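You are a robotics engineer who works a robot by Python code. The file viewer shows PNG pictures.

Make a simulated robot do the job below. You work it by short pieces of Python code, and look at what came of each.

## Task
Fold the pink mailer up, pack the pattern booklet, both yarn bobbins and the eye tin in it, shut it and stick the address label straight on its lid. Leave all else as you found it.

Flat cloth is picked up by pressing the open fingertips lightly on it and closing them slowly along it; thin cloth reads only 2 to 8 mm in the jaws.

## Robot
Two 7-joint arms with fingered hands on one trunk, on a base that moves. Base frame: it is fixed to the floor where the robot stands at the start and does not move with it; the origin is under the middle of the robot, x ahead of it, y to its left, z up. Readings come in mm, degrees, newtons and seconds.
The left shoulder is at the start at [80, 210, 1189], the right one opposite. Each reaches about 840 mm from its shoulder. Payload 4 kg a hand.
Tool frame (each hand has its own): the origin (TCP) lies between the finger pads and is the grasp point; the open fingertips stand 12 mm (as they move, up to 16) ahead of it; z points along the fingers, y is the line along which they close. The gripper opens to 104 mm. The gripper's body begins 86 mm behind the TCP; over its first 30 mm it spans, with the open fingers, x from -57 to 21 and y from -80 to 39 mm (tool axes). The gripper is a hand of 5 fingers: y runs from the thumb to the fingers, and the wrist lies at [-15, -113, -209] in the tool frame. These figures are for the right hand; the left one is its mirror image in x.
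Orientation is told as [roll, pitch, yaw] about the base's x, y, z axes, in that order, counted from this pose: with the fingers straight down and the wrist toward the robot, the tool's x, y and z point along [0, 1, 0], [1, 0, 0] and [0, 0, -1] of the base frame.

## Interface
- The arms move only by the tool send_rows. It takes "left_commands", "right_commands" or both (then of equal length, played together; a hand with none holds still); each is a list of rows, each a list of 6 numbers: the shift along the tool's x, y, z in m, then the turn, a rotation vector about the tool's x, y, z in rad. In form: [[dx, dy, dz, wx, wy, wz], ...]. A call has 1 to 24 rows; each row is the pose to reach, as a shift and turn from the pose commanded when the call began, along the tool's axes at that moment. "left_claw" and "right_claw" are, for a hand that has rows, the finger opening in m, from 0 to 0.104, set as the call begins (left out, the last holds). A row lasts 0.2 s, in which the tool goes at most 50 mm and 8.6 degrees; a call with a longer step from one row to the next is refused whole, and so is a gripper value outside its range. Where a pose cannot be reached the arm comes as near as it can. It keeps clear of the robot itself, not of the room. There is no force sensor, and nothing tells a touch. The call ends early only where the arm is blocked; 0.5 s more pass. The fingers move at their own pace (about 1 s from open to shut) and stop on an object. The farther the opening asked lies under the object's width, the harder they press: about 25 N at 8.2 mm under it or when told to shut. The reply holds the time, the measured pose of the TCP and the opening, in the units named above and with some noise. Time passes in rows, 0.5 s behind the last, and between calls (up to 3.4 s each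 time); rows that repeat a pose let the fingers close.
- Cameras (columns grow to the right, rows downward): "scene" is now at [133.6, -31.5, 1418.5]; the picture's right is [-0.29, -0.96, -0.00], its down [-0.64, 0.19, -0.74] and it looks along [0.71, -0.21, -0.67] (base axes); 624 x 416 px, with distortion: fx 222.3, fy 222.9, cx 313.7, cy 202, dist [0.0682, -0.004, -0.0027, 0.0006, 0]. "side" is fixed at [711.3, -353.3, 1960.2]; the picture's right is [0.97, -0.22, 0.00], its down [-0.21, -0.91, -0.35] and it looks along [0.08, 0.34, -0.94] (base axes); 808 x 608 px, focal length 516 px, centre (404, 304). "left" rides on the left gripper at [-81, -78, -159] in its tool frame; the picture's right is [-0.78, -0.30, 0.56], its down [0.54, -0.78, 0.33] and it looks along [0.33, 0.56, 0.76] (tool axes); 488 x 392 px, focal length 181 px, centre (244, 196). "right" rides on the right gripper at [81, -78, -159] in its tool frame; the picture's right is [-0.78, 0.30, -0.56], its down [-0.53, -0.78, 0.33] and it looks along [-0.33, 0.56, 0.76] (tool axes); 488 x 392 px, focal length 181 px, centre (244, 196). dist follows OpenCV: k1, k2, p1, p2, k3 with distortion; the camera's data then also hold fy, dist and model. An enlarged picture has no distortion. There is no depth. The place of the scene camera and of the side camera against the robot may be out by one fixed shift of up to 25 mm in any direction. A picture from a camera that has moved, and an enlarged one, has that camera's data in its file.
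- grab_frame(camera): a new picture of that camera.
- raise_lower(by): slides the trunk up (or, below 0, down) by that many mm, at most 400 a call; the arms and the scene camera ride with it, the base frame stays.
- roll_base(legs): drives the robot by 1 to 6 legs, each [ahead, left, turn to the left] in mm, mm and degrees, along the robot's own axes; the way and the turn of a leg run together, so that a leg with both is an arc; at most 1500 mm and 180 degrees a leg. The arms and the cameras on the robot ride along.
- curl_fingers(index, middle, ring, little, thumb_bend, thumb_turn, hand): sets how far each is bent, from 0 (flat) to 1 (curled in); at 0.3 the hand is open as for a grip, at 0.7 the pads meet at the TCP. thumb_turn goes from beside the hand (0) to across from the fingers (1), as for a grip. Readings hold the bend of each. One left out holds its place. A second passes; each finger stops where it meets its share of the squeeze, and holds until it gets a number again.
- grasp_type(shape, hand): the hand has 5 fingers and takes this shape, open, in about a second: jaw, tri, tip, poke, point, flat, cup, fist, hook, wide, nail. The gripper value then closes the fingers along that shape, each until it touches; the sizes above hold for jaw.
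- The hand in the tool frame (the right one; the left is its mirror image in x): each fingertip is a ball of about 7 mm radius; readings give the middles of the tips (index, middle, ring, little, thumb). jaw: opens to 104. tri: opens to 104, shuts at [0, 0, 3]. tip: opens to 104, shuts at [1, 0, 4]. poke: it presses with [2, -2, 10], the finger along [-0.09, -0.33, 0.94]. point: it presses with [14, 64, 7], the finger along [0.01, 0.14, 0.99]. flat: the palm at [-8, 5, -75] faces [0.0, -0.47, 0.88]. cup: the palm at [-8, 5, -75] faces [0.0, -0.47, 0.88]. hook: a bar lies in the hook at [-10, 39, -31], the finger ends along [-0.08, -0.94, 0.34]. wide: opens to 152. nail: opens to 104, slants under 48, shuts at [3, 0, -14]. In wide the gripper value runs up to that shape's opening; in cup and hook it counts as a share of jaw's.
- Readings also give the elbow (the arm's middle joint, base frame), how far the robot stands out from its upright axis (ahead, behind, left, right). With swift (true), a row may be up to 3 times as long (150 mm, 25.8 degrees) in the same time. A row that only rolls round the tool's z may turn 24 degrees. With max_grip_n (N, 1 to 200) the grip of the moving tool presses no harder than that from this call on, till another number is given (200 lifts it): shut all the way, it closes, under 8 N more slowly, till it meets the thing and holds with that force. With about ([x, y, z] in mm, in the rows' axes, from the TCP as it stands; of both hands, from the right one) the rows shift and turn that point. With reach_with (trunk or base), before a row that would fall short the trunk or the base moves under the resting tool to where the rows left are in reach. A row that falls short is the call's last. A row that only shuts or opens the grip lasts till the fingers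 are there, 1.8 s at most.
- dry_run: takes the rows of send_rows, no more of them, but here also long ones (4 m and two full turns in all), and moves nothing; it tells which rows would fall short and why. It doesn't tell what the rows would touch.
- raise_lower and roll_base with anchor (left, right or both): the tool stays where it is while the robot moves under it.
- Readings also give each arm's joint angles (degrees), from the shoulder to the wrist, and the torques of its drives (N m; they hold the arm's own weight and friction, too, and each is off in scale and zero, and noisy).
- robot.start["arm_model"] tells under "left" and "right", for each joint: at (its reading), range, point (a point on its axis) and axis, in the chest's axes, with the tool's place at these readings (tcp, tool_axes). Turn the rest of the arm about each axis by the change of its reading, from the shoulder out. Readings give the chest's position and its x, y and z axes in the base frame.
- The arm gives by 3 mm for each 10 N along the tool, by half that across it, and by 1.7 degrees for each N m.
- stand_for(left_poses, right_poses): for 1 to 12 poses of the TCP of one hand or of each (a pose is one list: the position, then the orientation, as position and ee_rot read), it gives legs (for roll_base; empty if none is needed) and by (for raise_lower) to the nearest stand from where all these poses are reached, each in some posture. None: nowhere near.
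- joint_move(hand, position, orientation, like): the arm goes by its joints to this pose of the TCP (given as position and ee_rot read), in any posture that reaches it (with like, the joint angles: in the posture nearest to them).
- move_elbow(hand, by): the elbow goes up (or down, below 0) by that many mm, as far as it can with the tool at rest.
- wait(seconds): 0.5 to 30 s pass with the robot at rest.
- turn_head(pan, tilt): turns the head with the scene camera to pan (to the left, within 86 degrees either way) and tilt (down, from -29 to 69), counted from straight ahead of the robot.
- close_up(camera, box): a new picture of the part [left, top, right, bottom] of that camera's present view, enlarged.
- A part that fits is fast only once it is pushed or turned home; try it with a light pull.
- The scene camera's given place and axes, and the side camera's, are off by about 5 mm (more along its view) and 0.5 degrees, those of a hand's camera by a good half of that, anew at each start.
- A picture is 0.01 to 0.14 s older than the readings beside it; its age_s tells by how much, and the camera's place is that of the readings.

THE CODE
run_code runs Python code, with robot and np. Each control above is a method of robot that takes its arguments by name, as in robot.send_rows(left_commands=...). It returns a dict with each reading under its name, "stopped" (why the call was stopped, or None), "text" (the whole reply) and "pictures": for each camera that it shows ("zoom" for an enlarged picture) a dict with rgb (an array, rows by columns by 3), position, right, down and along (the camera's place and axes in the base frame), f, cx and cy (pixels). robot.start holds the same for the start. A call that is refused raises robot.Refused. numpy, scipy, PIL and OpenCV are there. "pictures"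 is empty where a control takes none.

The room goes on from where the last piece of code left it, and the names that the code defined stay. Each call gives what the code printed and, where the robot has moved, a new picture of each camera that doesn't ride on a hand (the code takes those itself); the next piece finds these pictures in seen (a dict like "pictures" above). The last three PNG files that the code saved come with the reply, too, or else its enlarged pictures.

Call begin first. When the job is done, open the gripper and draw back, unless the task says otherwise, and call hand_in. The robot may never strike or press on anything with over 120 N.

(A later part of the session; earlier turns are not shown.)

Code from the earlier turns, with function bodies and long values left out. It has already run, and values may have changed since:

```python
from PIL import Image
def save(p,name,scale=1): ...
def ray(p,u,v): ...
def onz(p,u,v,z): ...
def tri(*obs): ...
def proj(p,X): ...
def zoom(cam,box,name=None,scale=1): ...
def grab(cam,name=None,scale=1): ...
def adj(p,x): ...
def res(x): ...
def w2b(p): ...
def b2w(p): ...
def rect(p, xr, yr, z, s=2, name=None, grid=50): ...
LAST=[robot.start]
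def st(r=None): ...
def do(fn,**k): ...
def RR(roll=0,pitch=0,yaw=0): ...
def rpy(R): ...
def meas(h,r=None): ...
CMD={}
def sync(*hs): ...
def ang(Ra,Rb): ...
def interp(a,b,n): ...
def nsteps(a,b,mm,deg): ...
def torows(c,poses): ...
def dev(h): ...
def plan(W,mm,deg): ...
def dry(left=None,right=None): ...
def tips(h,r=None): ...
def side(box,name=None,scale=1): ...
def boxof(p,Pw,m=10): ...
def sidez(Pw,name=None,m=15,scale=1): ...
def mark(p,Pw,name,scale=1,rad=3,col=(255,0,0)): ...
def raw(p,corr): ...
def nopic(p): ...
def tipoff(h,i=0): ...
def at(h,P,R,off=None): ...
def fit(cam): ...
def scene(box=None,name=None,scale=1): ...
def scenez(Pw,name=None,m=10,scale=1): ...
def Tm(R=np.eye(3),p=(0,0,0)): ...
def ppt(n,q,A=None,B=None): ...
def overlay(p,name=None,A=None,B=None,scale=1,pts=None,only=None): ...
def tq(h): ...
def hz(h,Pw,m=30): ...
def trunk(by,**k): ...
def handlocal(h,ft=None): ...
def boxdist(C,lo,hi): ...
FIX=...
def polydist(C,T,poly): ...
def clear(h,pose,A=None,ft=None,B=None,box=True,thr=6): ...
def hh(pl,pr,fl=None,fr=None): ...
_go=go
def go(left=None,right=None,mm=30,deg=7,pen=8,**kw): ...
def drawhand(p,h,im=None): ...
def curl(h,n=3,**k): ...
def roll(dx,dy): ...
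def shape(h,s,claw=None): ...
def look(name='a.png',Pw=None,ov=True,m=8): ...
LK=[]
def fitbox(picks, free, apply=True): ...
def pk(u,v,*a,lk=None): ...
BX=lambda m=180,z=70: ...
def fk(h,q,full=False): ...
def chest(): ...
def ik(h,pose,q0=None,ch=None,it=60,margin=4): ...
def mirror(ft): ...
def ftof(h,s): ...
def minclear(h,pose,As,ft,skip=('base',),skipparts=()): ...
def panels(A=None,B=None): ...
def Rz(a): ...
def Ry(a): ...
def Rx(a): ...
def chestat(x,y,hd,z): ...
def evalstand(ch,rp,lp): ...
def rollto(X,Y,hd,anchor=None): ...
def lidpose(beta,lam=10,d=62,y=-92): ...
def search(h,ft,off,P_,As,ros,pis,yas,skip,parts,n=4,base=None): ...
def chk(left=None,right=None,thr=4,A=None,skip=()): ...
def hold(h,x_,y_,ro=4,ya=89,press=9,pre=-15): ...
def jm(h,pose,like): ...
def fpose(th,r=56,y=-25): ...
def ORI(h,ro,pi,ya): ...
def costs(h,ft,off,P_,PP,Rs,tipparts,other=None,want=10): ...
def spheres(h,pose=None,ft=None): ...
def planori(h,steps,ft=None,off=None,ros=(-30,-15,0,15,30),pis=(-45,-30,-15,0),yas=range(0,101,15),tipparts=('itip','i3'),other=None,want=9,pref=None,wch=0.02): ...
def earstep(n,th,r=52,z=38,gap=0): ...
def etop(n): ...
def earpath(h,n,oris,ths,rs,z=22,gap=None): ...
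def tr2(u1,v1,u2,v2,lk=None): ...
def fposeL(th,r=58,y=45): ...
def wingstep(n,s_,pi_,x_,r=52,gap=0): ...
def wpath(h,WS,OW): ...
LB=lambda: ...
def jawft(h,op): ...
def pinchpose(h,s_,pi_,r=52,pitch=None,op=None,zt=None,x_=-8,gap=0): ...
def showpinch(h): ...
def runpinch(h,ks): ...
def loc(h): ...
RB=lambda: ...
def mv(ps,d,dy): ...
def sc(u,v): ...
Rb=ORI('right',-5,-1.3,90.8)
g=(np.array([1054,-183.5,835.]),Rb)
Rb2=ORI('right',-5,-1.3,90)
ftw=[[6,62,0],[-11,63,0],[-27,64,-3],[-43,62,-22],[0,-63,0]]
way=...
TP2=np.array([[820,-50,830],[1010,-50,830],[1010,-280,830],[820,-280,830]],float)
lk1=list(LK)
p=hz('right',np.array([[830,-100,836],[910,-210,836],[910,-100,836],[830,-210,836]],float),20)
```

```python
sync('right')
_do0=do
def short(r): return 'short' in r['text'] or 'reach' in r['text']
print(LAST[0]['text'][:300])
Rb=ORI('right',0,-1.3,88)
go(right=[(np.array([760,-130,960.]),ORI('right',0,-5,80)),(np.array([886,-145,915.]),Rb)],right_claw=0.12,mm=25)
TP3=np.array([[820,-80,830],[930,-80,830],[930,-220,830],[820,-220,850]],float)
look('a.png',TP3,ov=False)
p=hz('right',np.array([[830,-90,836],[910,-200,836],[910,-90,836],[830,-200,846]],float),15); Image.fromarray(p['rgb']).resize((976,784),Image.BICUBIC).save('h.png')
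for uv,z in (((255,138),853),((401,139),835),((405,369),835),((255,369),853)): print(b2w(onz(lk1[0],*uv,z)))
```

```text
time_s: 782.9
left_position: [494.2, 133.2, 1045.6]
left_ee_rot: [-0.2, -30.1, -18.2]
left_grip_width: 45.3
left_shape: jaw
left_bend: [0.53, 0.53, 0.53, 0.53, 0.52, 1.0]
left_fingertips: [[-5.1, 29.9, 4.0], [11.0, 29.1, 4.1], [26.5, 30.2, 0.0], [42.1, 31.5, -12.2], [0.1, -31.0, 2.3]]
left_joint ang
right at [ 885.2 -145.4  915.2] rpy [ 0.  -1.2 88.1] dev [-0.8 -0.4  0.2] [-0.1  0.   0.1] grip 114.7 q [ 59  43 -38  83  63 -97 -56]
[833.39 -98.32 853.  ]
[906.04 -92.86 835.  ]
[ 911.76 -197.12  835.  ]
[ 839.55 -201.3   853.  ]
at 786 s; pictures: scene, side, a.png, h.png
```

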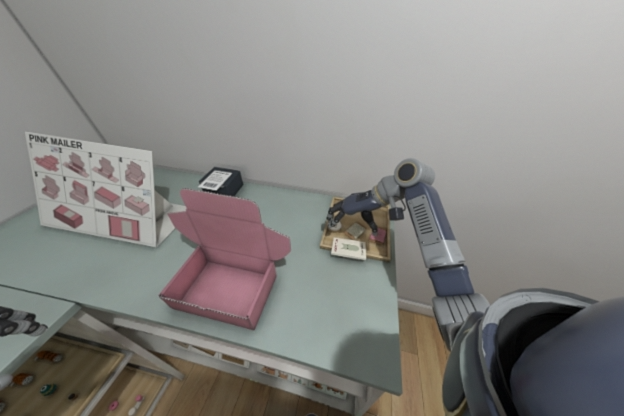

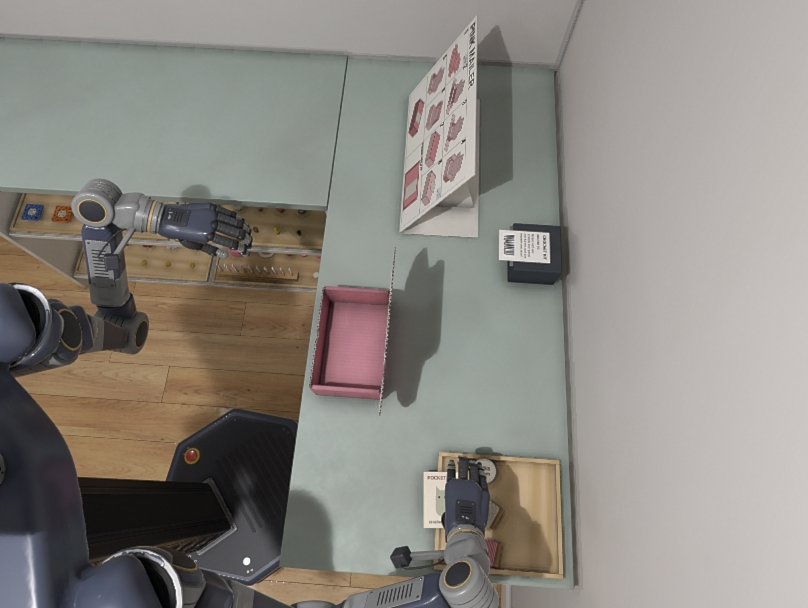

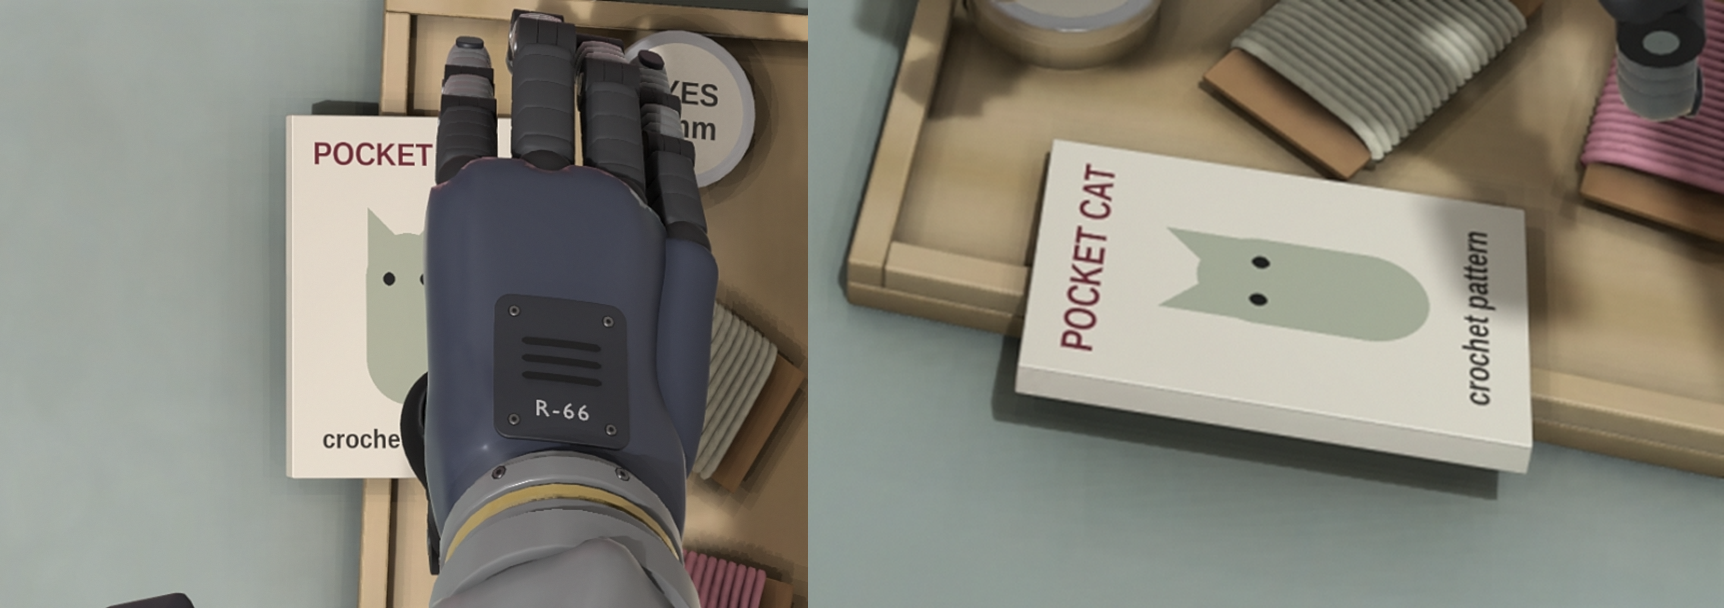

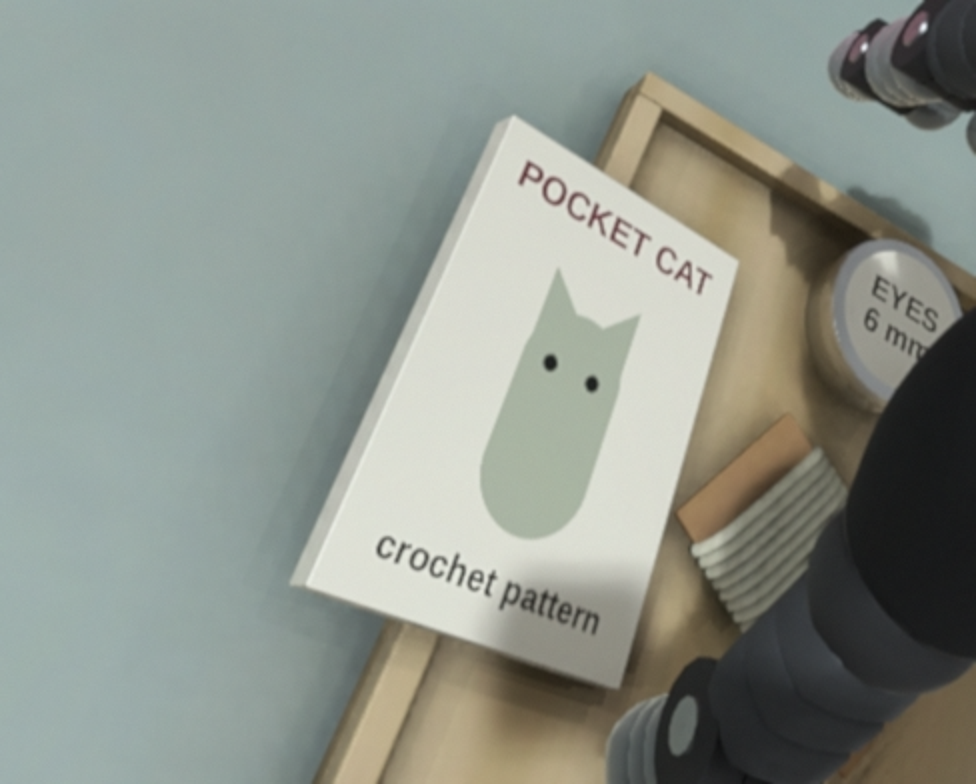

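```python
print(tr2(292,116,1018,367),tr2(293,477,1531,446))
_go1=_go
def _go(left=None,right=None,mm=30,deg=7,**kw):
    r=_go1(left,right,mm,deg,**kw)
    for h,w in(('left',left),('right',right)):
        if w is not None and (np.linalg.norm(dev(h)[0])>22 or np.linalg.norm(dev(h)[1])>7):
            print('SHORT',h,dev(h),r['text'][-300:]); sync(h); raise RuntimeError('short')
    return r
Rb=ORI('right',0,-1.3,93)
c=np.array([885.5,-146.5,0])
go(right=[(c+[0,0,858],Rb)]*2,right_claw=0.122,mm=12); print(np.round(tips('right'),1))
go(right=[(c+[0,0,842],Rb)],mm=6); print(np.round(tips('right')[[0,1,4]],1))
for z in (837,834,832):
    go(right=(c+[0,0,z],Rb),mm=5,quiet=True,pen=12); d=dev('right')
    print(z,np.round(d[0],1),np.round(d[1],1),np.round(tips('right')[[0,1,4]],1).tolist())
    if d[0][2]>1.5: break
look('a.png',TP3+[[0,20,0],[0,20,0],[0,0,0],[0,0,20]],ov=False)
```

```text
(array([833.5, -97.7, 848.9]), [0.1, 0.1]) (array([ 840. , -201.9,  848.9]), [0.1, 0.1])
right at [ 884.7 -148.1  858.2] rpy [ 0.2 -1.2 93. ] dev [-0.8 -1.6  0.2] [-0.1  0.2  0. ] grip 117.1 q [ 60  39 -40  77  61 -94 -67]
[[ 874.7  -83.3  860.4]
 [ 892.1  -80.2  860.3]
 [ 908.9  -78.3  863.8]
 [ 923.1  -81.7  883.7]
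 [ 888.5 -217.5  859.1]]
right at [ 884.  -146.9  840.4] rpy [ 0.2 -1.2 93. ] dev [-1.5 -0.4 -1.6] [-0.1  0.2  0. ] grip 117.1 q [ 60  38 -40  75  61 -92 -68]
[[ 874.   -82.   842.6]
 [ 891.4  -78.9  842.5]
 [ 887.8 -216.2  841.3]]
Traceback (most recent call last):
  File "code129", line 14, in <module>
    go(right=(c+[0,0,z],Rb),mm=5,quiet=True,pen=12); d=dev('right')
    ~~^^^^^^^^^^^^^^^^^^^^^^^^^^^^^^^^^^^^^^^^^^^^^
  File "code25", line 52, in go
    if bad and not (k<2 and len(out[h])>2): raise RuntimeError(f'precheck {h} row {k} {ps[0]} {bad}')
                                            ^^^^^^^^^^^^^^^^^^^^^^^^^^^^^^^^^^^^^^^^^^^^^^^^^^^^^^^^^
RuntimeError: precheck right row 0 [ 885.5 -146.5  837. ] [('rimF', 'itip', -2.8)]
at 789 s; pictures: scene, side
```

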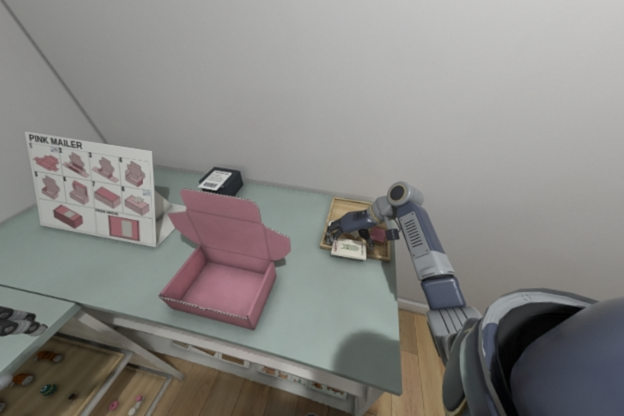

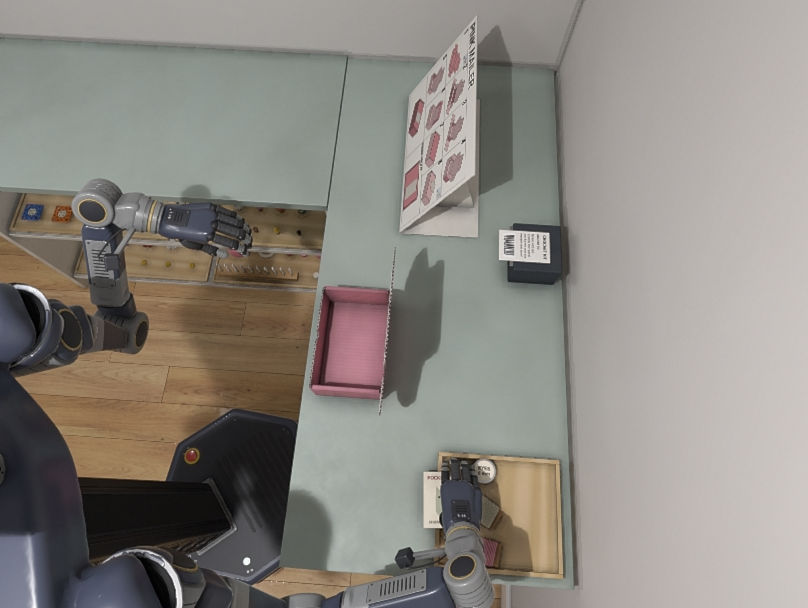

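```python
FIX['rimF']=((860,-275,819),(871,-53,834.5))
Rb=ORI('right',0,-1.3,90.5)
c=np.array([887.5,-147,0])
go(right=[(c+[0,0,842],Rb)],mm=6); print(np.round(tips('right')[[0,1,4]],1))
for z in (837,834,832):
    go(right=(c+[0,0,z],Rb),mm=5,quiet=True,pen=12); d=dev('right')
    print(z,np.round(d[0],1),np.round(d[1],1),np.round(tips('right')[[0,1,4]],1).tolist())
    if d[0][2]>1.5: break
look('a.png',TP3+[[0,20,0],[0,20,0],[0,0,0],[0,0,20]],ov=False)
```

```text
right at [ 886.7 -148.2  841.3] rpy [ 0.3 -1.1 90.8] dev [-0.8 -1.2 -0.7] [-0.2  0.3  0.3] grip 117.1 q [ 60  37 -40  76  60 -91 -67]
[[ 879.2  -83.1  843.4]
 [ 896.7  -80.6  843.2]
 [ 887.9 -217.7  842.4]]
837 [-1.2  0.   0.4] [-0.2  0.3  0.3] [[878.8, -81.8, 839.5], [896.4, -79.4, 839.3], [887.5, -216.4, 838.5]]
834 [-2.3  1.6  0.9] [-0.2  0.3  0.3] [[877.7, -80.2, 837.0], [895.2, -77.7, 836.8], [886.4, -214.8, 836.0]]
832 [-0.5  0.5  1.3] [-0.1  0.2  0.3] [[879.5, -81.3, 835.5], [896.3, -78.0, 835.2], [888.0, -215.3, 836.3]]
at 791 s; pictures: scene, side, a.png
```

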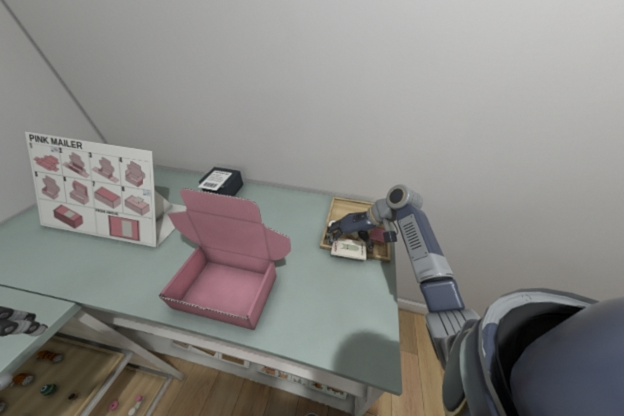

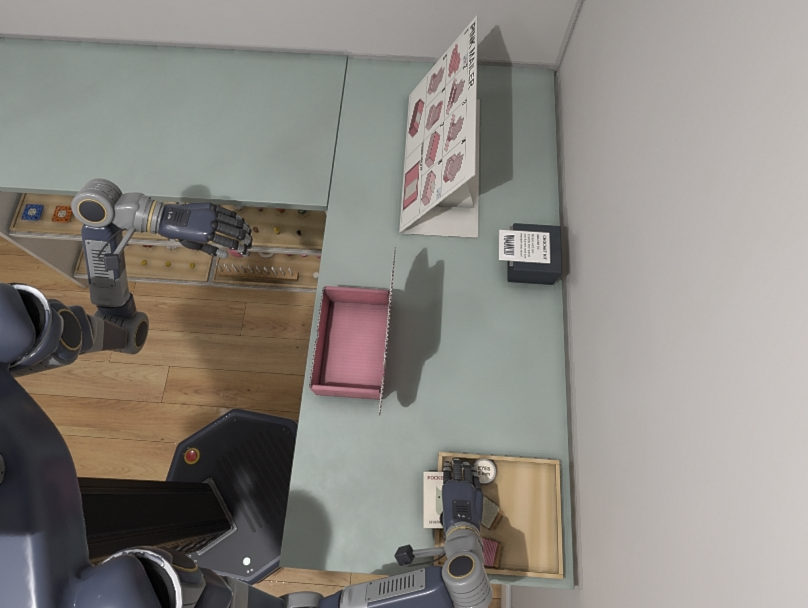

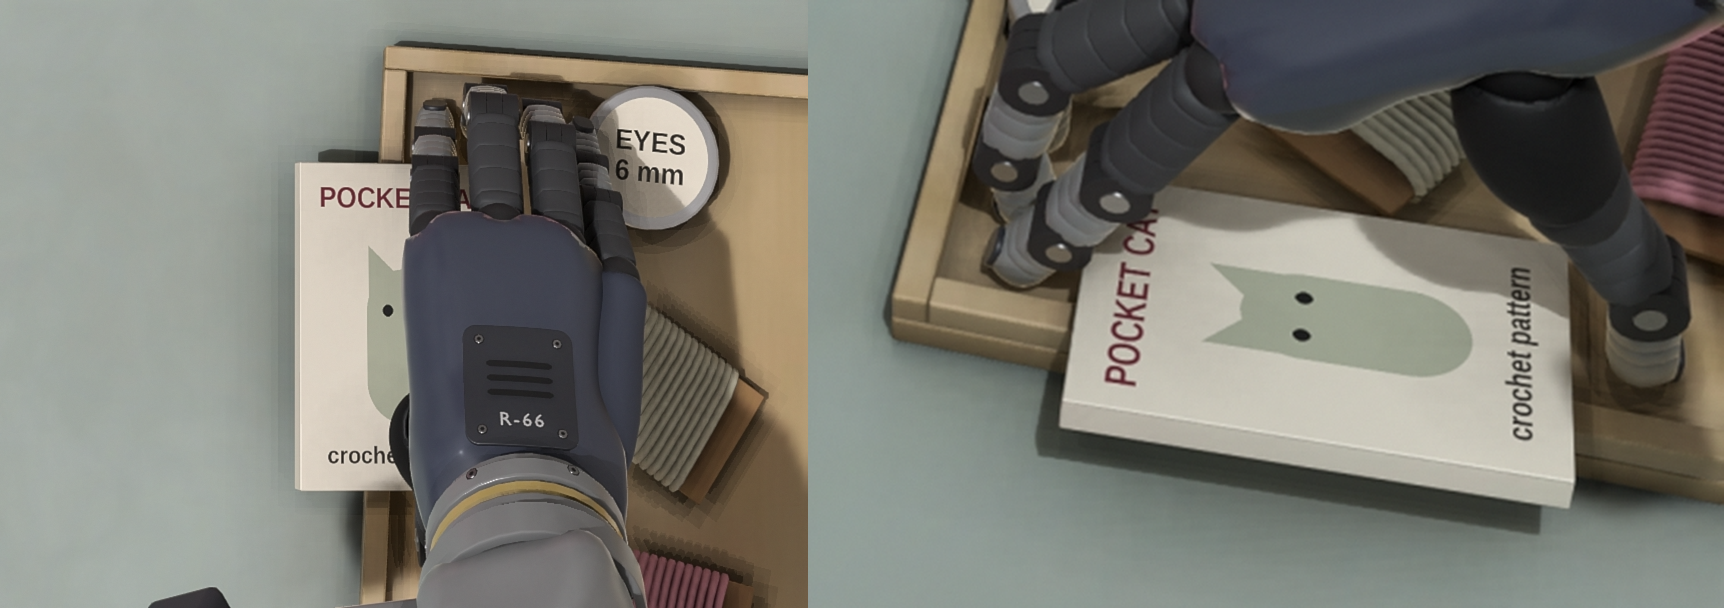

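```python
g=(c+[0,0,835],Rb)
r=go(right=[g]*7,right_claw=0.092,max_grip_n=6,pen=12); print(np.round(tips('right')[[0,1,2,4]],1))
r=go(right=[g]*3,pen=12); print(np.round(tips('right')[[0,1,2,4]],1))
r=go(right=(g[0]+[0,0,14],Rb),mm=3,pen=12); print(np.round(tips('right')[[0,1,2,4]],1))
for i in range(3):
    r=do('wait',seconds=1.5); print(r['right_grip_width'],r['right_fingertips'])
look('a.png',TP3+[[0,20,0],[0,20,0],[0,0,0],[0,0,20]],ov=False)
p=hz('right',np.array([[830,-90,846],[910,-200,846],[910,-90,846],[830,-200,856]],float),15); Image.fromarray(p['rgb']).resize((976,784),Image.BICUBIC).save('h.png')
```

```text
right at [ 886.2 -147.2  837.2] rpy [ 0.2 -1.  90.8] dev [-1.3 -0.2  2.2] [-0.3  0.2  0.3] grip 105.9 q [ 60  37 -40  75  60 -90 -67]
[[ 879.6  -89.2  834.2]
 [ 895.6  -86.2  836.2]
 [ 913.8  -91.9  837.3]
 [ 886.7 -210.2  834.6]]
right at [ 886.2 -147.1  837.3] rpy [ 0.1 -1.  90.9] dev [-1.3 -0.1  2.3] [-0.3  0.1  0.4] grip 105.9 q [ 60  37 -40  75  59 -90 -67]
[[ 879.6  -89.1  834.3]
 [ 896.2  -86.3  836.3]
 [ 913.8  -91.8  837.4]
 [ 886.9 -210.3  835.7]]
right at [ 887.1 -147.2  849.2] rpy [ 0.3 -1.2 90.8] dev [-0.4 -0.2  0.2] [-0.1  0.3  0.3] grip 107.3 q [ 59  38 -39  76  60 -92 -66]
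[[ 881.7  -90.6  846.9]
 [ 897.1  -86.4  848.4]
 [ 914.7  -91.9  849.4]
 [ 887.1 -209.1  846.8]]
104.7 [[6.1, 57.4, 2.9], [-10.9, 60.6, 2.0], [-28.4, 54.9, 0.8], [-42.5, 54.4, -17.4], [0.6, -62.0, 0.0]]
97.3 [[5.1, 57.0, 3.7], [-10.9, 60.6, 2.0], [-28.4, 54.9, 0.8], [-42.5, 54.4, -17.4], [0.6, -62.0, 0.0]]
97.3 [[5.1, 57.0, 3.7], [-10.9, 60.6, 2.0], [-28.4, 54.9, 0.8], [-42.5, 54.4, -17.4], [0.6, -62.0, 0.0]]
at 800 s; pictures: scene, side, a.png, h.png
```

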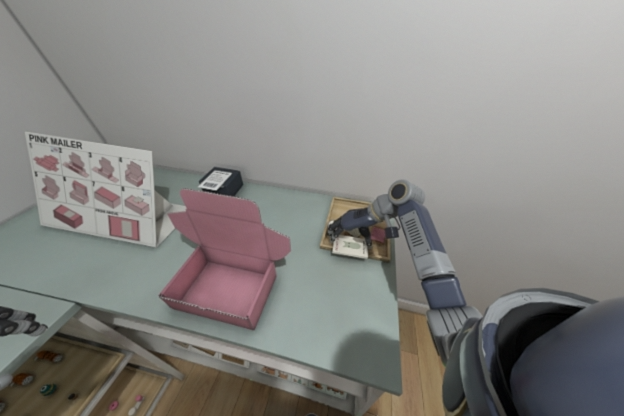

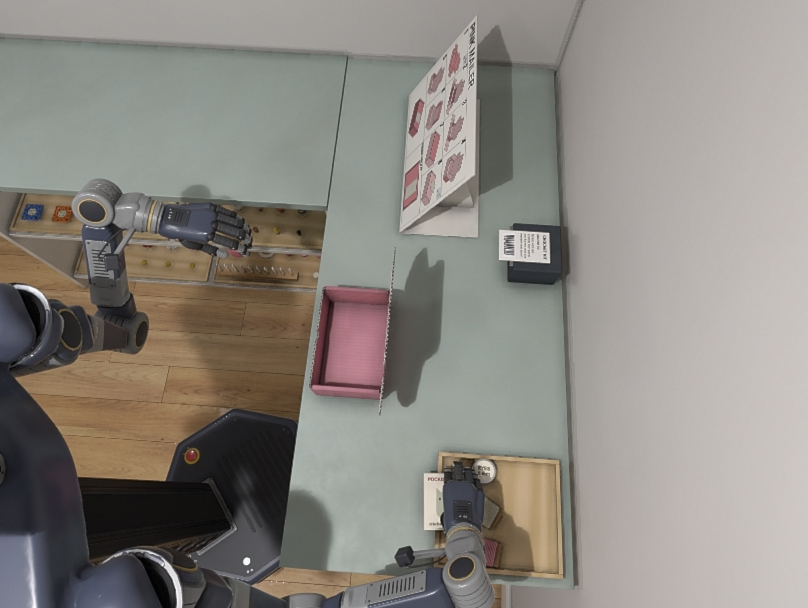

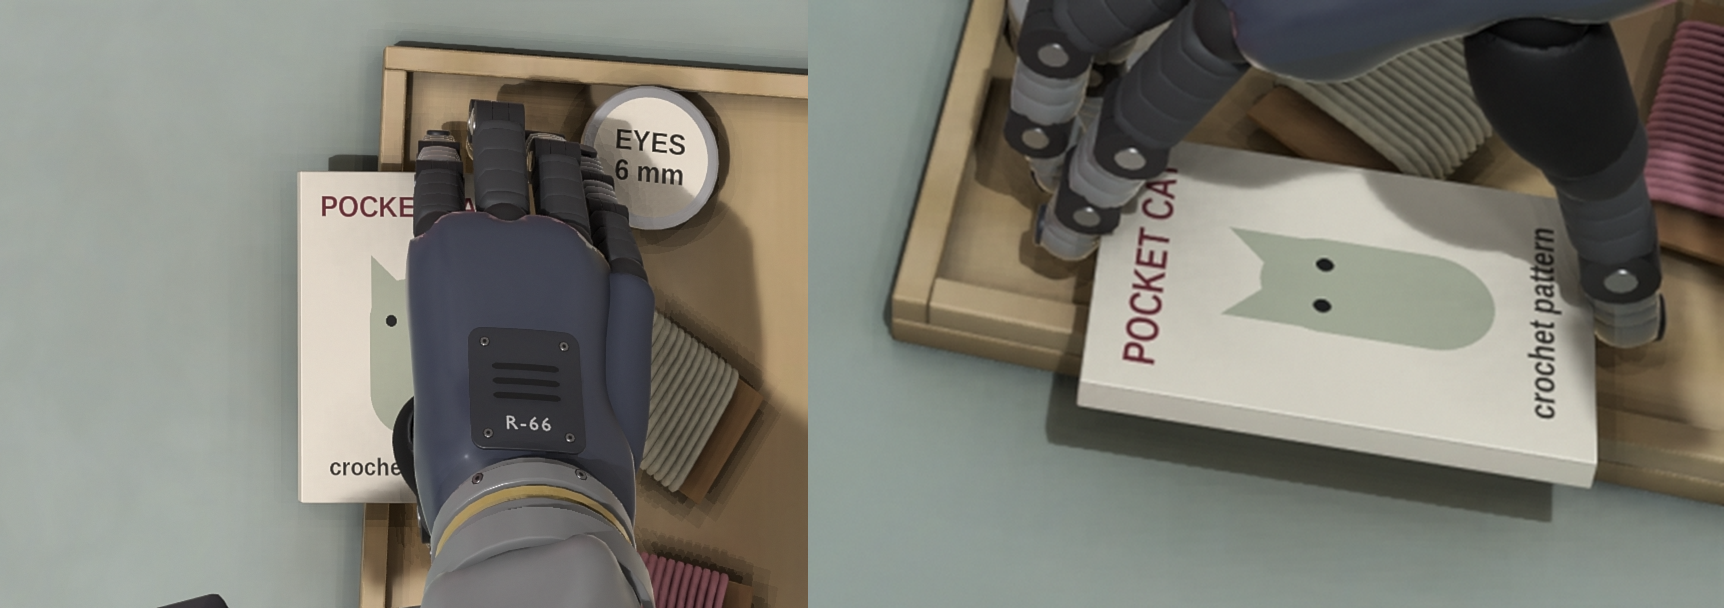

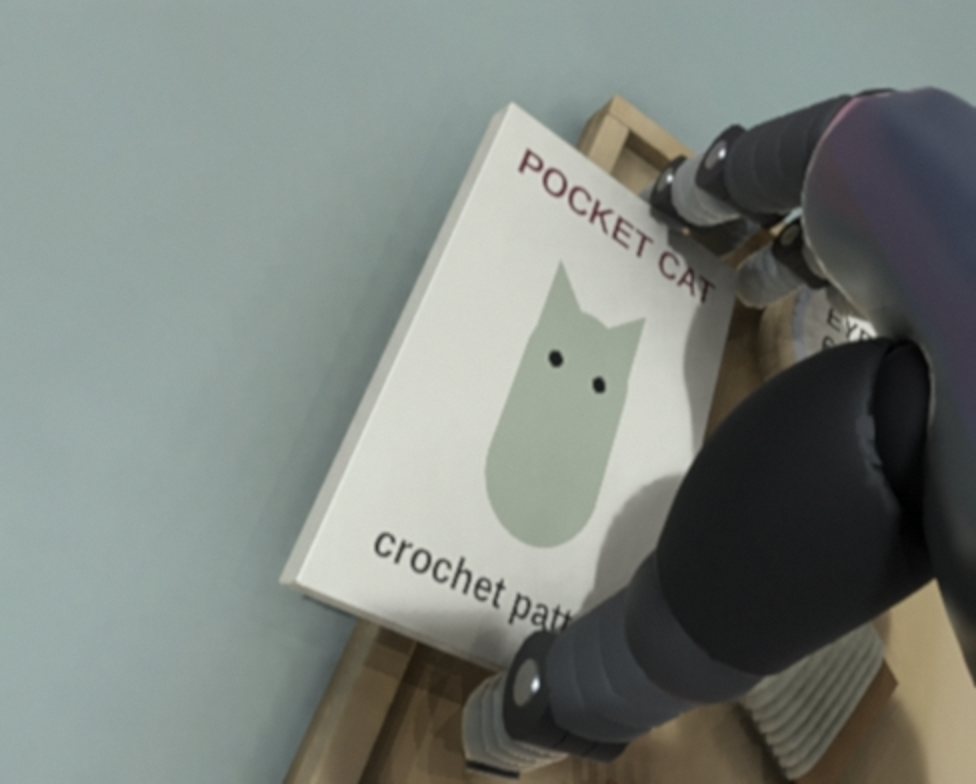

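```python
print(tr2(301,173,1080,381),tr2(302,501,1595,463))
r=go(right=[CMD['right']]*4,right_claw=0.088,max_grip_n=9,pen=12); print(r['right_fingertips'])
r=go(right=(g[0]+[0,0,24],Rb),mm=3,pen=12); print(r['right_fingertips'])
look('a.png',TP3+[[0,20,0],[0,20,0],[0,0,0],[0,0,20]],ov=False); lk1=list(LK)
r=do('wait',seconds=5); print(r['right_fingertips'])
look('b.png',TP3+[[0,20,0],[0,20,0],[0,0,0],[0,0,20]],ov=False)
```

```text
(array([ 833.7, -101. ,  857.4]), [0.2, 0.2]) (array([ 840.3, -204.9,  856.1]), [0.1, 0.1])
right at [ 887.2 -147.1  848.9] rpy [ 0.2 -1.1 90.8] dev [-0.3 -0.1 -0.1] [-0.2  0.2  0.3] grip 100.1 q [ 59  38 -39  76  60 -92 -66]
[[5.8, 54.8, 4.2], [-11.0, 56.9, 3.8], [-28.1, 49.3, 1.6], [-42.1, 48.8, -15.1], [0.2, -62.5, 0.9]]
right at [ 887.7 -146.9  857.9] rpy [ 0.2 -1.2 90.8] dev [ 0.2  0.1 -1.1] [-0.1  0.2  0.3] grip 100.7 q [ 59  39 -39  77  60 -93 -65]
[[6.3, 54.5, 2.9], [-11.0, 56.9, 3.8], [-28.1, 49.3, 1.6], [-42.1, 48.8, -15.1], [1.3, -61.9, 1.1]]
[[6.3, 54.5, 2.9], [-11.0, 56.9, 3.8], [-28.1, 49.3, 1.6], [-42.1, 48.8, -15.1], [-0.5, -62.6, 1.2]]
at 807 s; pictures: scene, side, a.png, b.png
```

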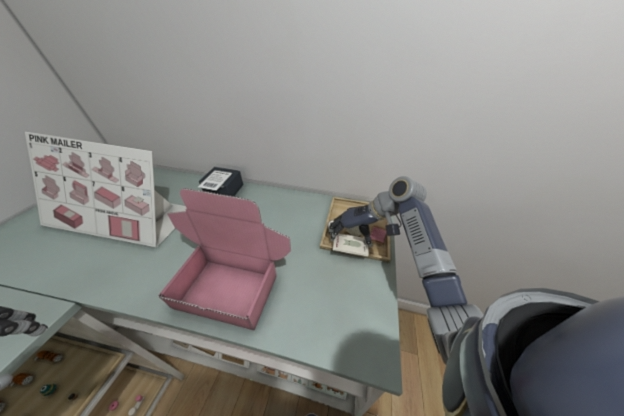

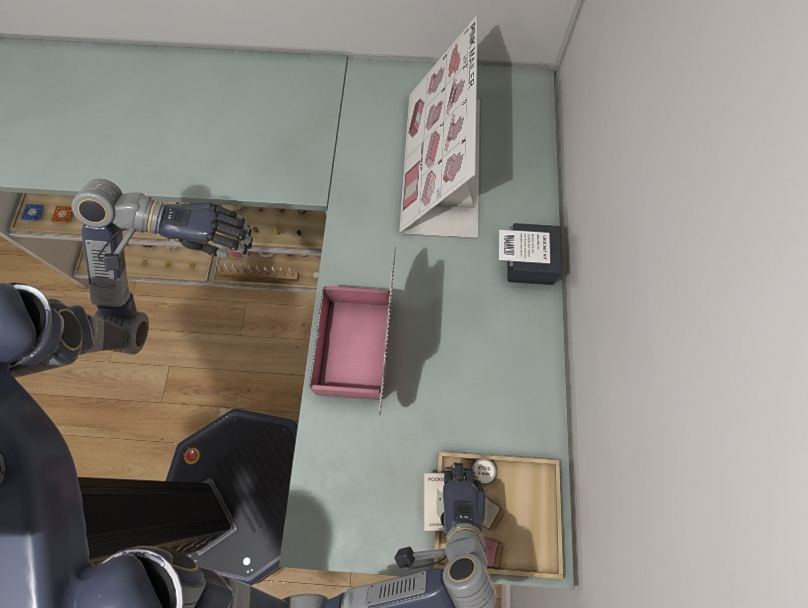

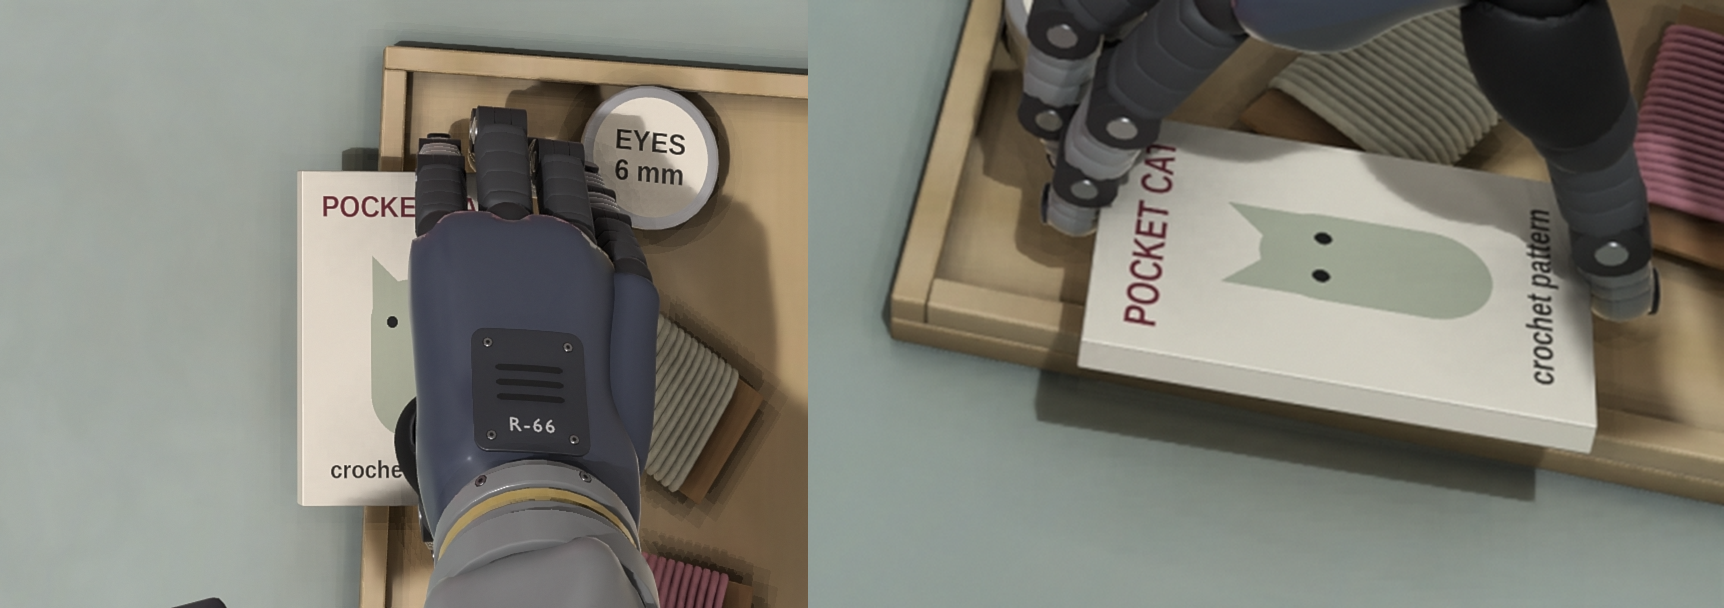

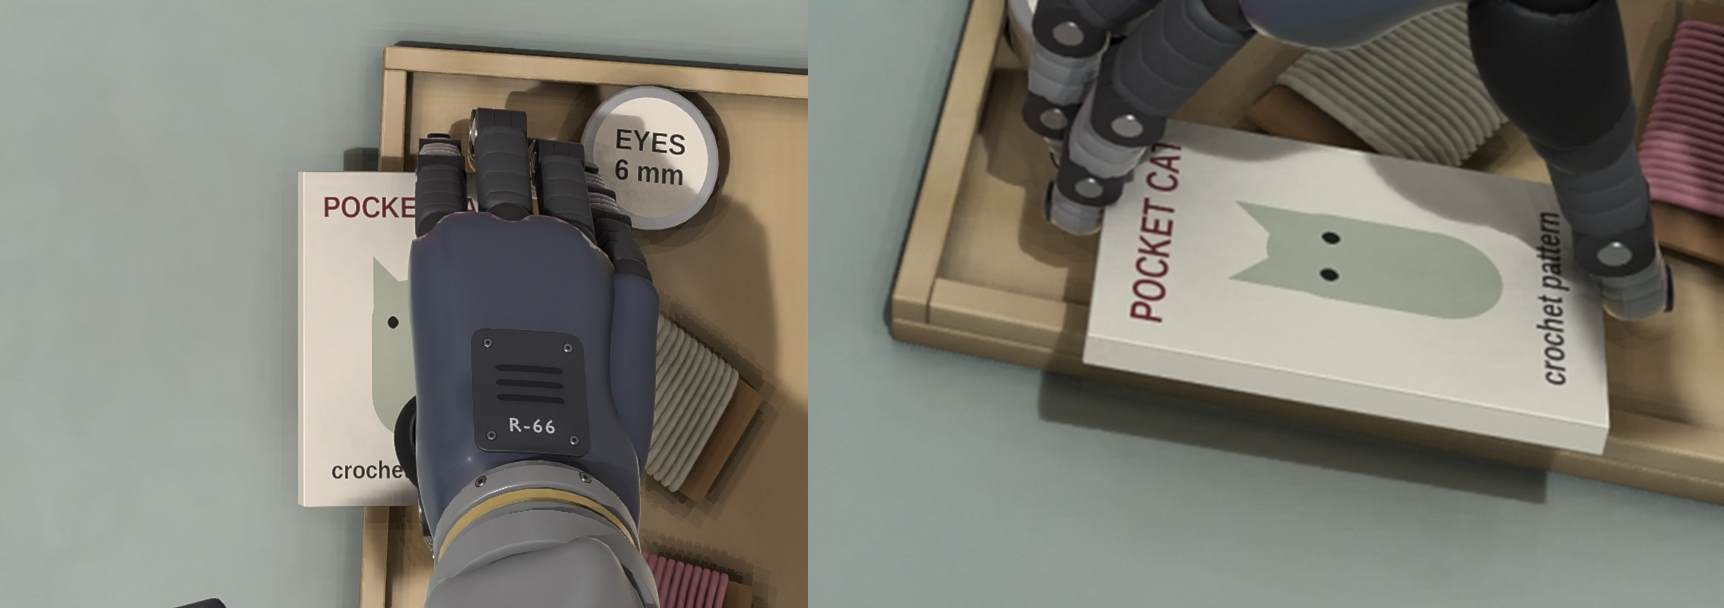

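```python
Rb2=ORI('right',-8,-1.3,87.5)
for x_ in (6,10,14): print(x_,clear('right',(ppt('base',(x_,-13,12)),Rb2),thr=10))
def holding(): 
    f=np.array(LAST[0]['right_fingertips']); return round(f[0,1]-f[4,1],1)
go(right=[(np.array([860,-147,862.]),Rb),(np.array([770,-140,858.]),Rb2),(np.array([690,-95,858.]),Rb2),(np.array([666,-55,862.]),Rb2)],mm=12,deg=3); print(holding())
assert holding()>113
look('a.png',np.array([[600,-130,830],[720,50,900]],float),ov=False)
```

```text
6 [('table', 'ttip', 3.8), ('base', 'ttip', 0.9)]
10 [('table', 'ttip', 3.8), ('base', 'ttip', 0.9)]
14 [('table', 'ttip', 3.8), ('base', 'ttip', 0.9)]
right at [665.2 -57.1 861. ] rpy [-7.6 -1.3 87.6] dev [-0.8 -2.1 -1. ] [0.  0.4 0.1] grip 87.3 q [ 66 -12 -57 125  20 -92 -58]
103.7
Traceback (most recent call last):
  File "code133", line 6, in <module>
    assert holding()>113
           ^^^^^^^^^^^^^
AssertionError
at 813 s; pictures: scene, side
```

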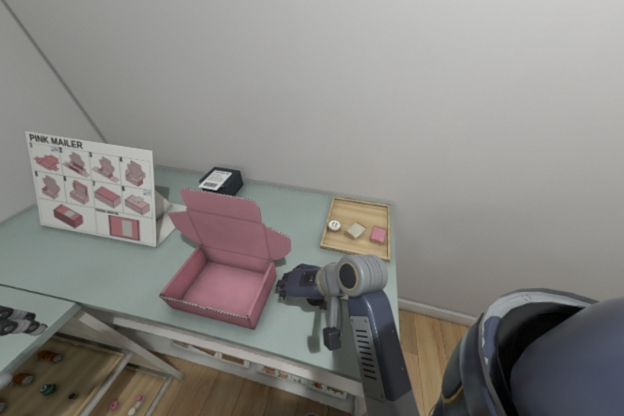

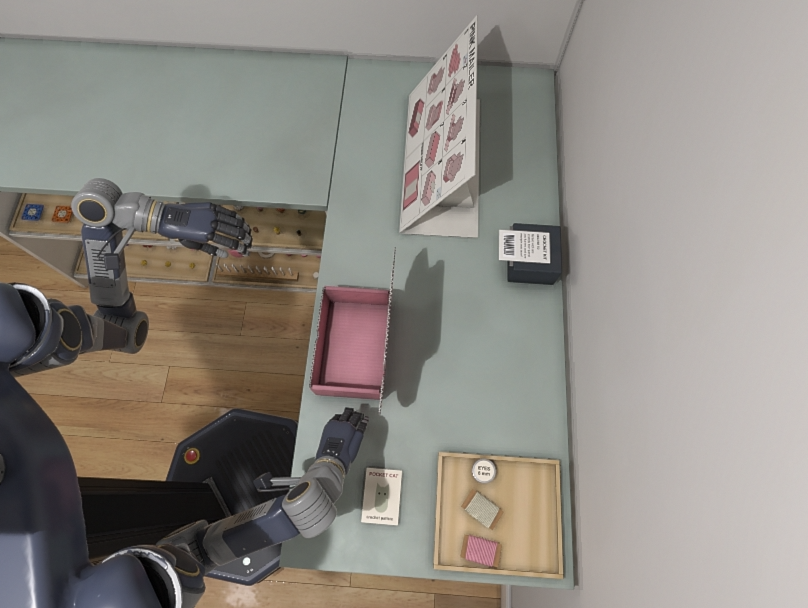

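```python
go(right=[(np.array([668,-55,930.]),Rb2)],mm=20)
trunk(80)
shape('right','jaw',claw=0.09)
TP4=np.array([[700,-70,830],[810,-70,830],[810,-210,830],[700,-210,830]],float)
a=sidez(TP4,'a.png',8)
ch=chest()
for n,ps in dict(g=(np.array([755,-140,830.]),ORI('right',0,-1,0)),h=(np.array([755,-140,900.]),ORI('right',0,-1,0)),m=(np.array([665,-60,930.]),ORI('right',0,-1,45)),p0=(ppt('base',(0,-15,12)),ORI('right',0,-1,0)),p0h=(ppt('base',(0,-15,115)),ORI('right',0,-1,0)),p90=(ppt('base',(0,-15,12)),ORI('right',0,-1,90))).items():
    q,e,a_,el=ik('right',ps,[10,40,-30,60,55,-85,-70],it=150); print(n,round(e),round(a_),np.round(q).astype(int),np.round(el),clear('right',ps,ft=jawft('right',84),thr=8))
```

```text
right at [666.  -55.3 929. ] rpy [-7.6 -1.3 87.6] dev [-2.  -0.3 -1. ] [0.  0.4 0.1] grip 87.3 q [ 62  14 -64 131  34 -99 -30]
chest [225.6, -253.0, 1281.1] None [array([ 0.2,  0.9, -0.6]), array([-1.2, -0.3,  0.6])]
right [[6.3, 52.0, 3.4], [-11.4, 51.4, 4.1], [-28.3, 53.7, 1.8], [-43.1, 50.8, -15.4], [-0.1, -52.8, 3.0]] [0.35, 0.35, 0.35, 0.37, 0.35, 0.98]
g 0 0 [ 37 -16 -30 108 -29 -61  35] [ 380. -305.  999.] [('table', 'ttip', -0.4)]
h 0 0 [ 29 -11 -28 119 -26 -77  34] [ 410. -312.  990.] []
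m 0 0 [ 22 -15 -29 128  -6 -76  -3] [ 391. -327.  997.] []
p0 0 0 [-27  30 -26  64 -25 -91  89] [ 544. -170. 1014.] [('table', 'ttip', 2.9), ('base', 'ttip', 0.0)]
p0h 0 0 [ -27   36  -26   76  -24 -106   79] [ 556. -148. 1028.] []
p90 0 0 [  3  21 -32  77  27 -60 -27] [ 560. -247.  995.] [('table', 'ttip', 2.9), ('base', 'ttip', 0.0)]
at 819 s; pictures: scene, side, a.png
```

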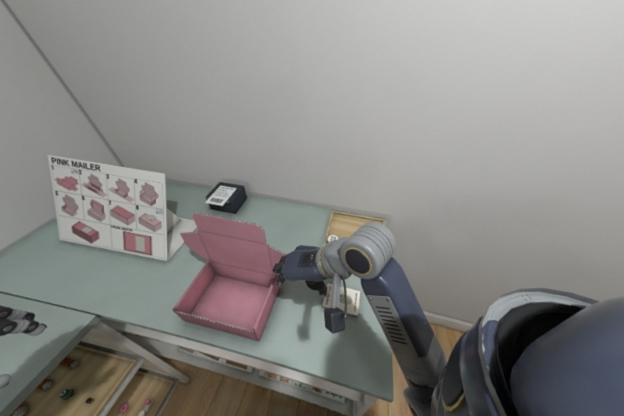

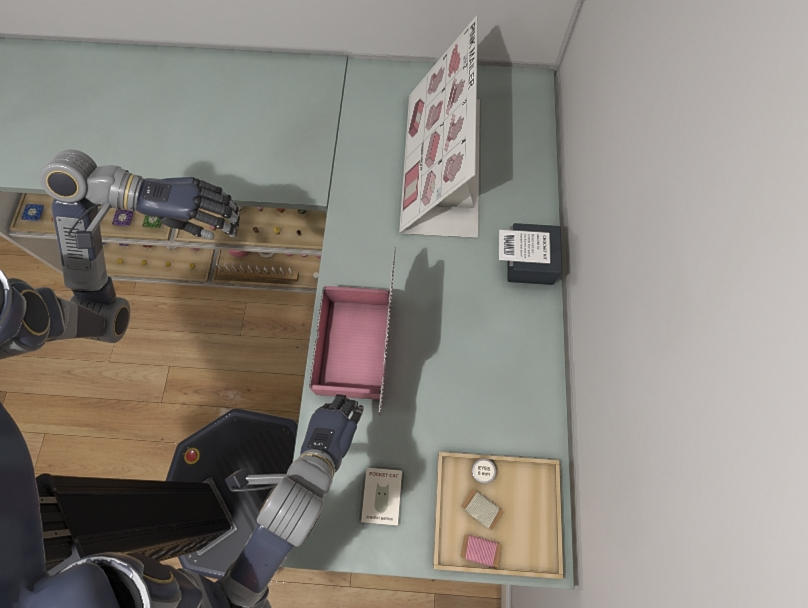

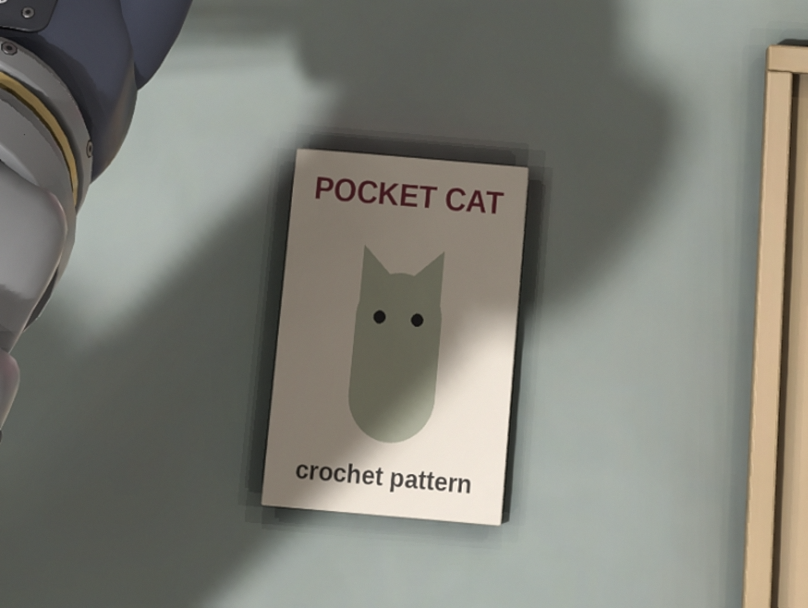

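```python
Q=np.array([b2w(onz(a,*uv,828)) for uv in((297,149),(528,167),(501,525),(262,506))]);print(Q);c=Q.mean(0);d=Q[1]+Q[2]-Q[0]-Q[3];yw=np.degrees(np.arctan2(d[1],d[0]));print(c,yw)
c[2]=0;c[1]+=1.5
Rb=ORI('right',0,-0.6,yw)
way=[(np.array([690,-120,985.]),ORI('right',-4,-1,60)),(c+[-15,0,930],ORI('right',0,-1,15)),(c+[0,0,860],Rb)]
chk(right=way)
go(right=way,mm=25)
def touch(h,c,R_,zs,thr=1.5):
    for z in zs:
        go(**{h:(c+[0,0,z],R_)},mm=5,quiet=True,pen=12); d=dev(h)
        print(z,np.round(d[0],1),np.round(d[1],1),np.round(tips(h)[[0,1,4]],1).tolist())
        if d[0][2]>thr: break
    return z
touch('right',c,Rb,(838,833,830,828,826))
look('a.png',TP4,ov=False)
```

```text
[[ 714.7   -97.59  828.  ]
 [ 788.2   -97.64  828.  ]
 [ 787.72 -202.34  828.  ]
 [ 714.22 -202.33  828.  ]]
[ 751.21 -149.97  828.  ] -0.024694121030687792
chk {} hands ('itip', 'palm', 347.4)
right at [ 749.6 -149.6  860.6] rpy [-0.1 -0.5  0.4] dev [-1.6 -1.1  0.6] [-0.1  0.1  0.4] grip 91.2 q [ 83 -37 -53 114 -31 -52   2]
838 [-2.2 -0.2 -0.5] [-0.1  0.2  0.4] [[801.0, -142.1, 834.5], [800.5, -159.8, 833.8], [696.2, -149.2, 834.1]]
833 [-1.5 -0.5 -0.7] [-0.1  0.2  0.4] [[801.7, -142.4, 829.3], [801.2, -160.1, 828.6], [697.0, -149.5, 828.9]]
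830 [-1.7  0.1  2. ] [-0.1 -0.   0.4] [[801.5, -141.7, 829.1], [801.0, -159.4, 828.5], [696.8, -148.8, 828.4]]
at 825 s; pictures: scene, side, a.png
```

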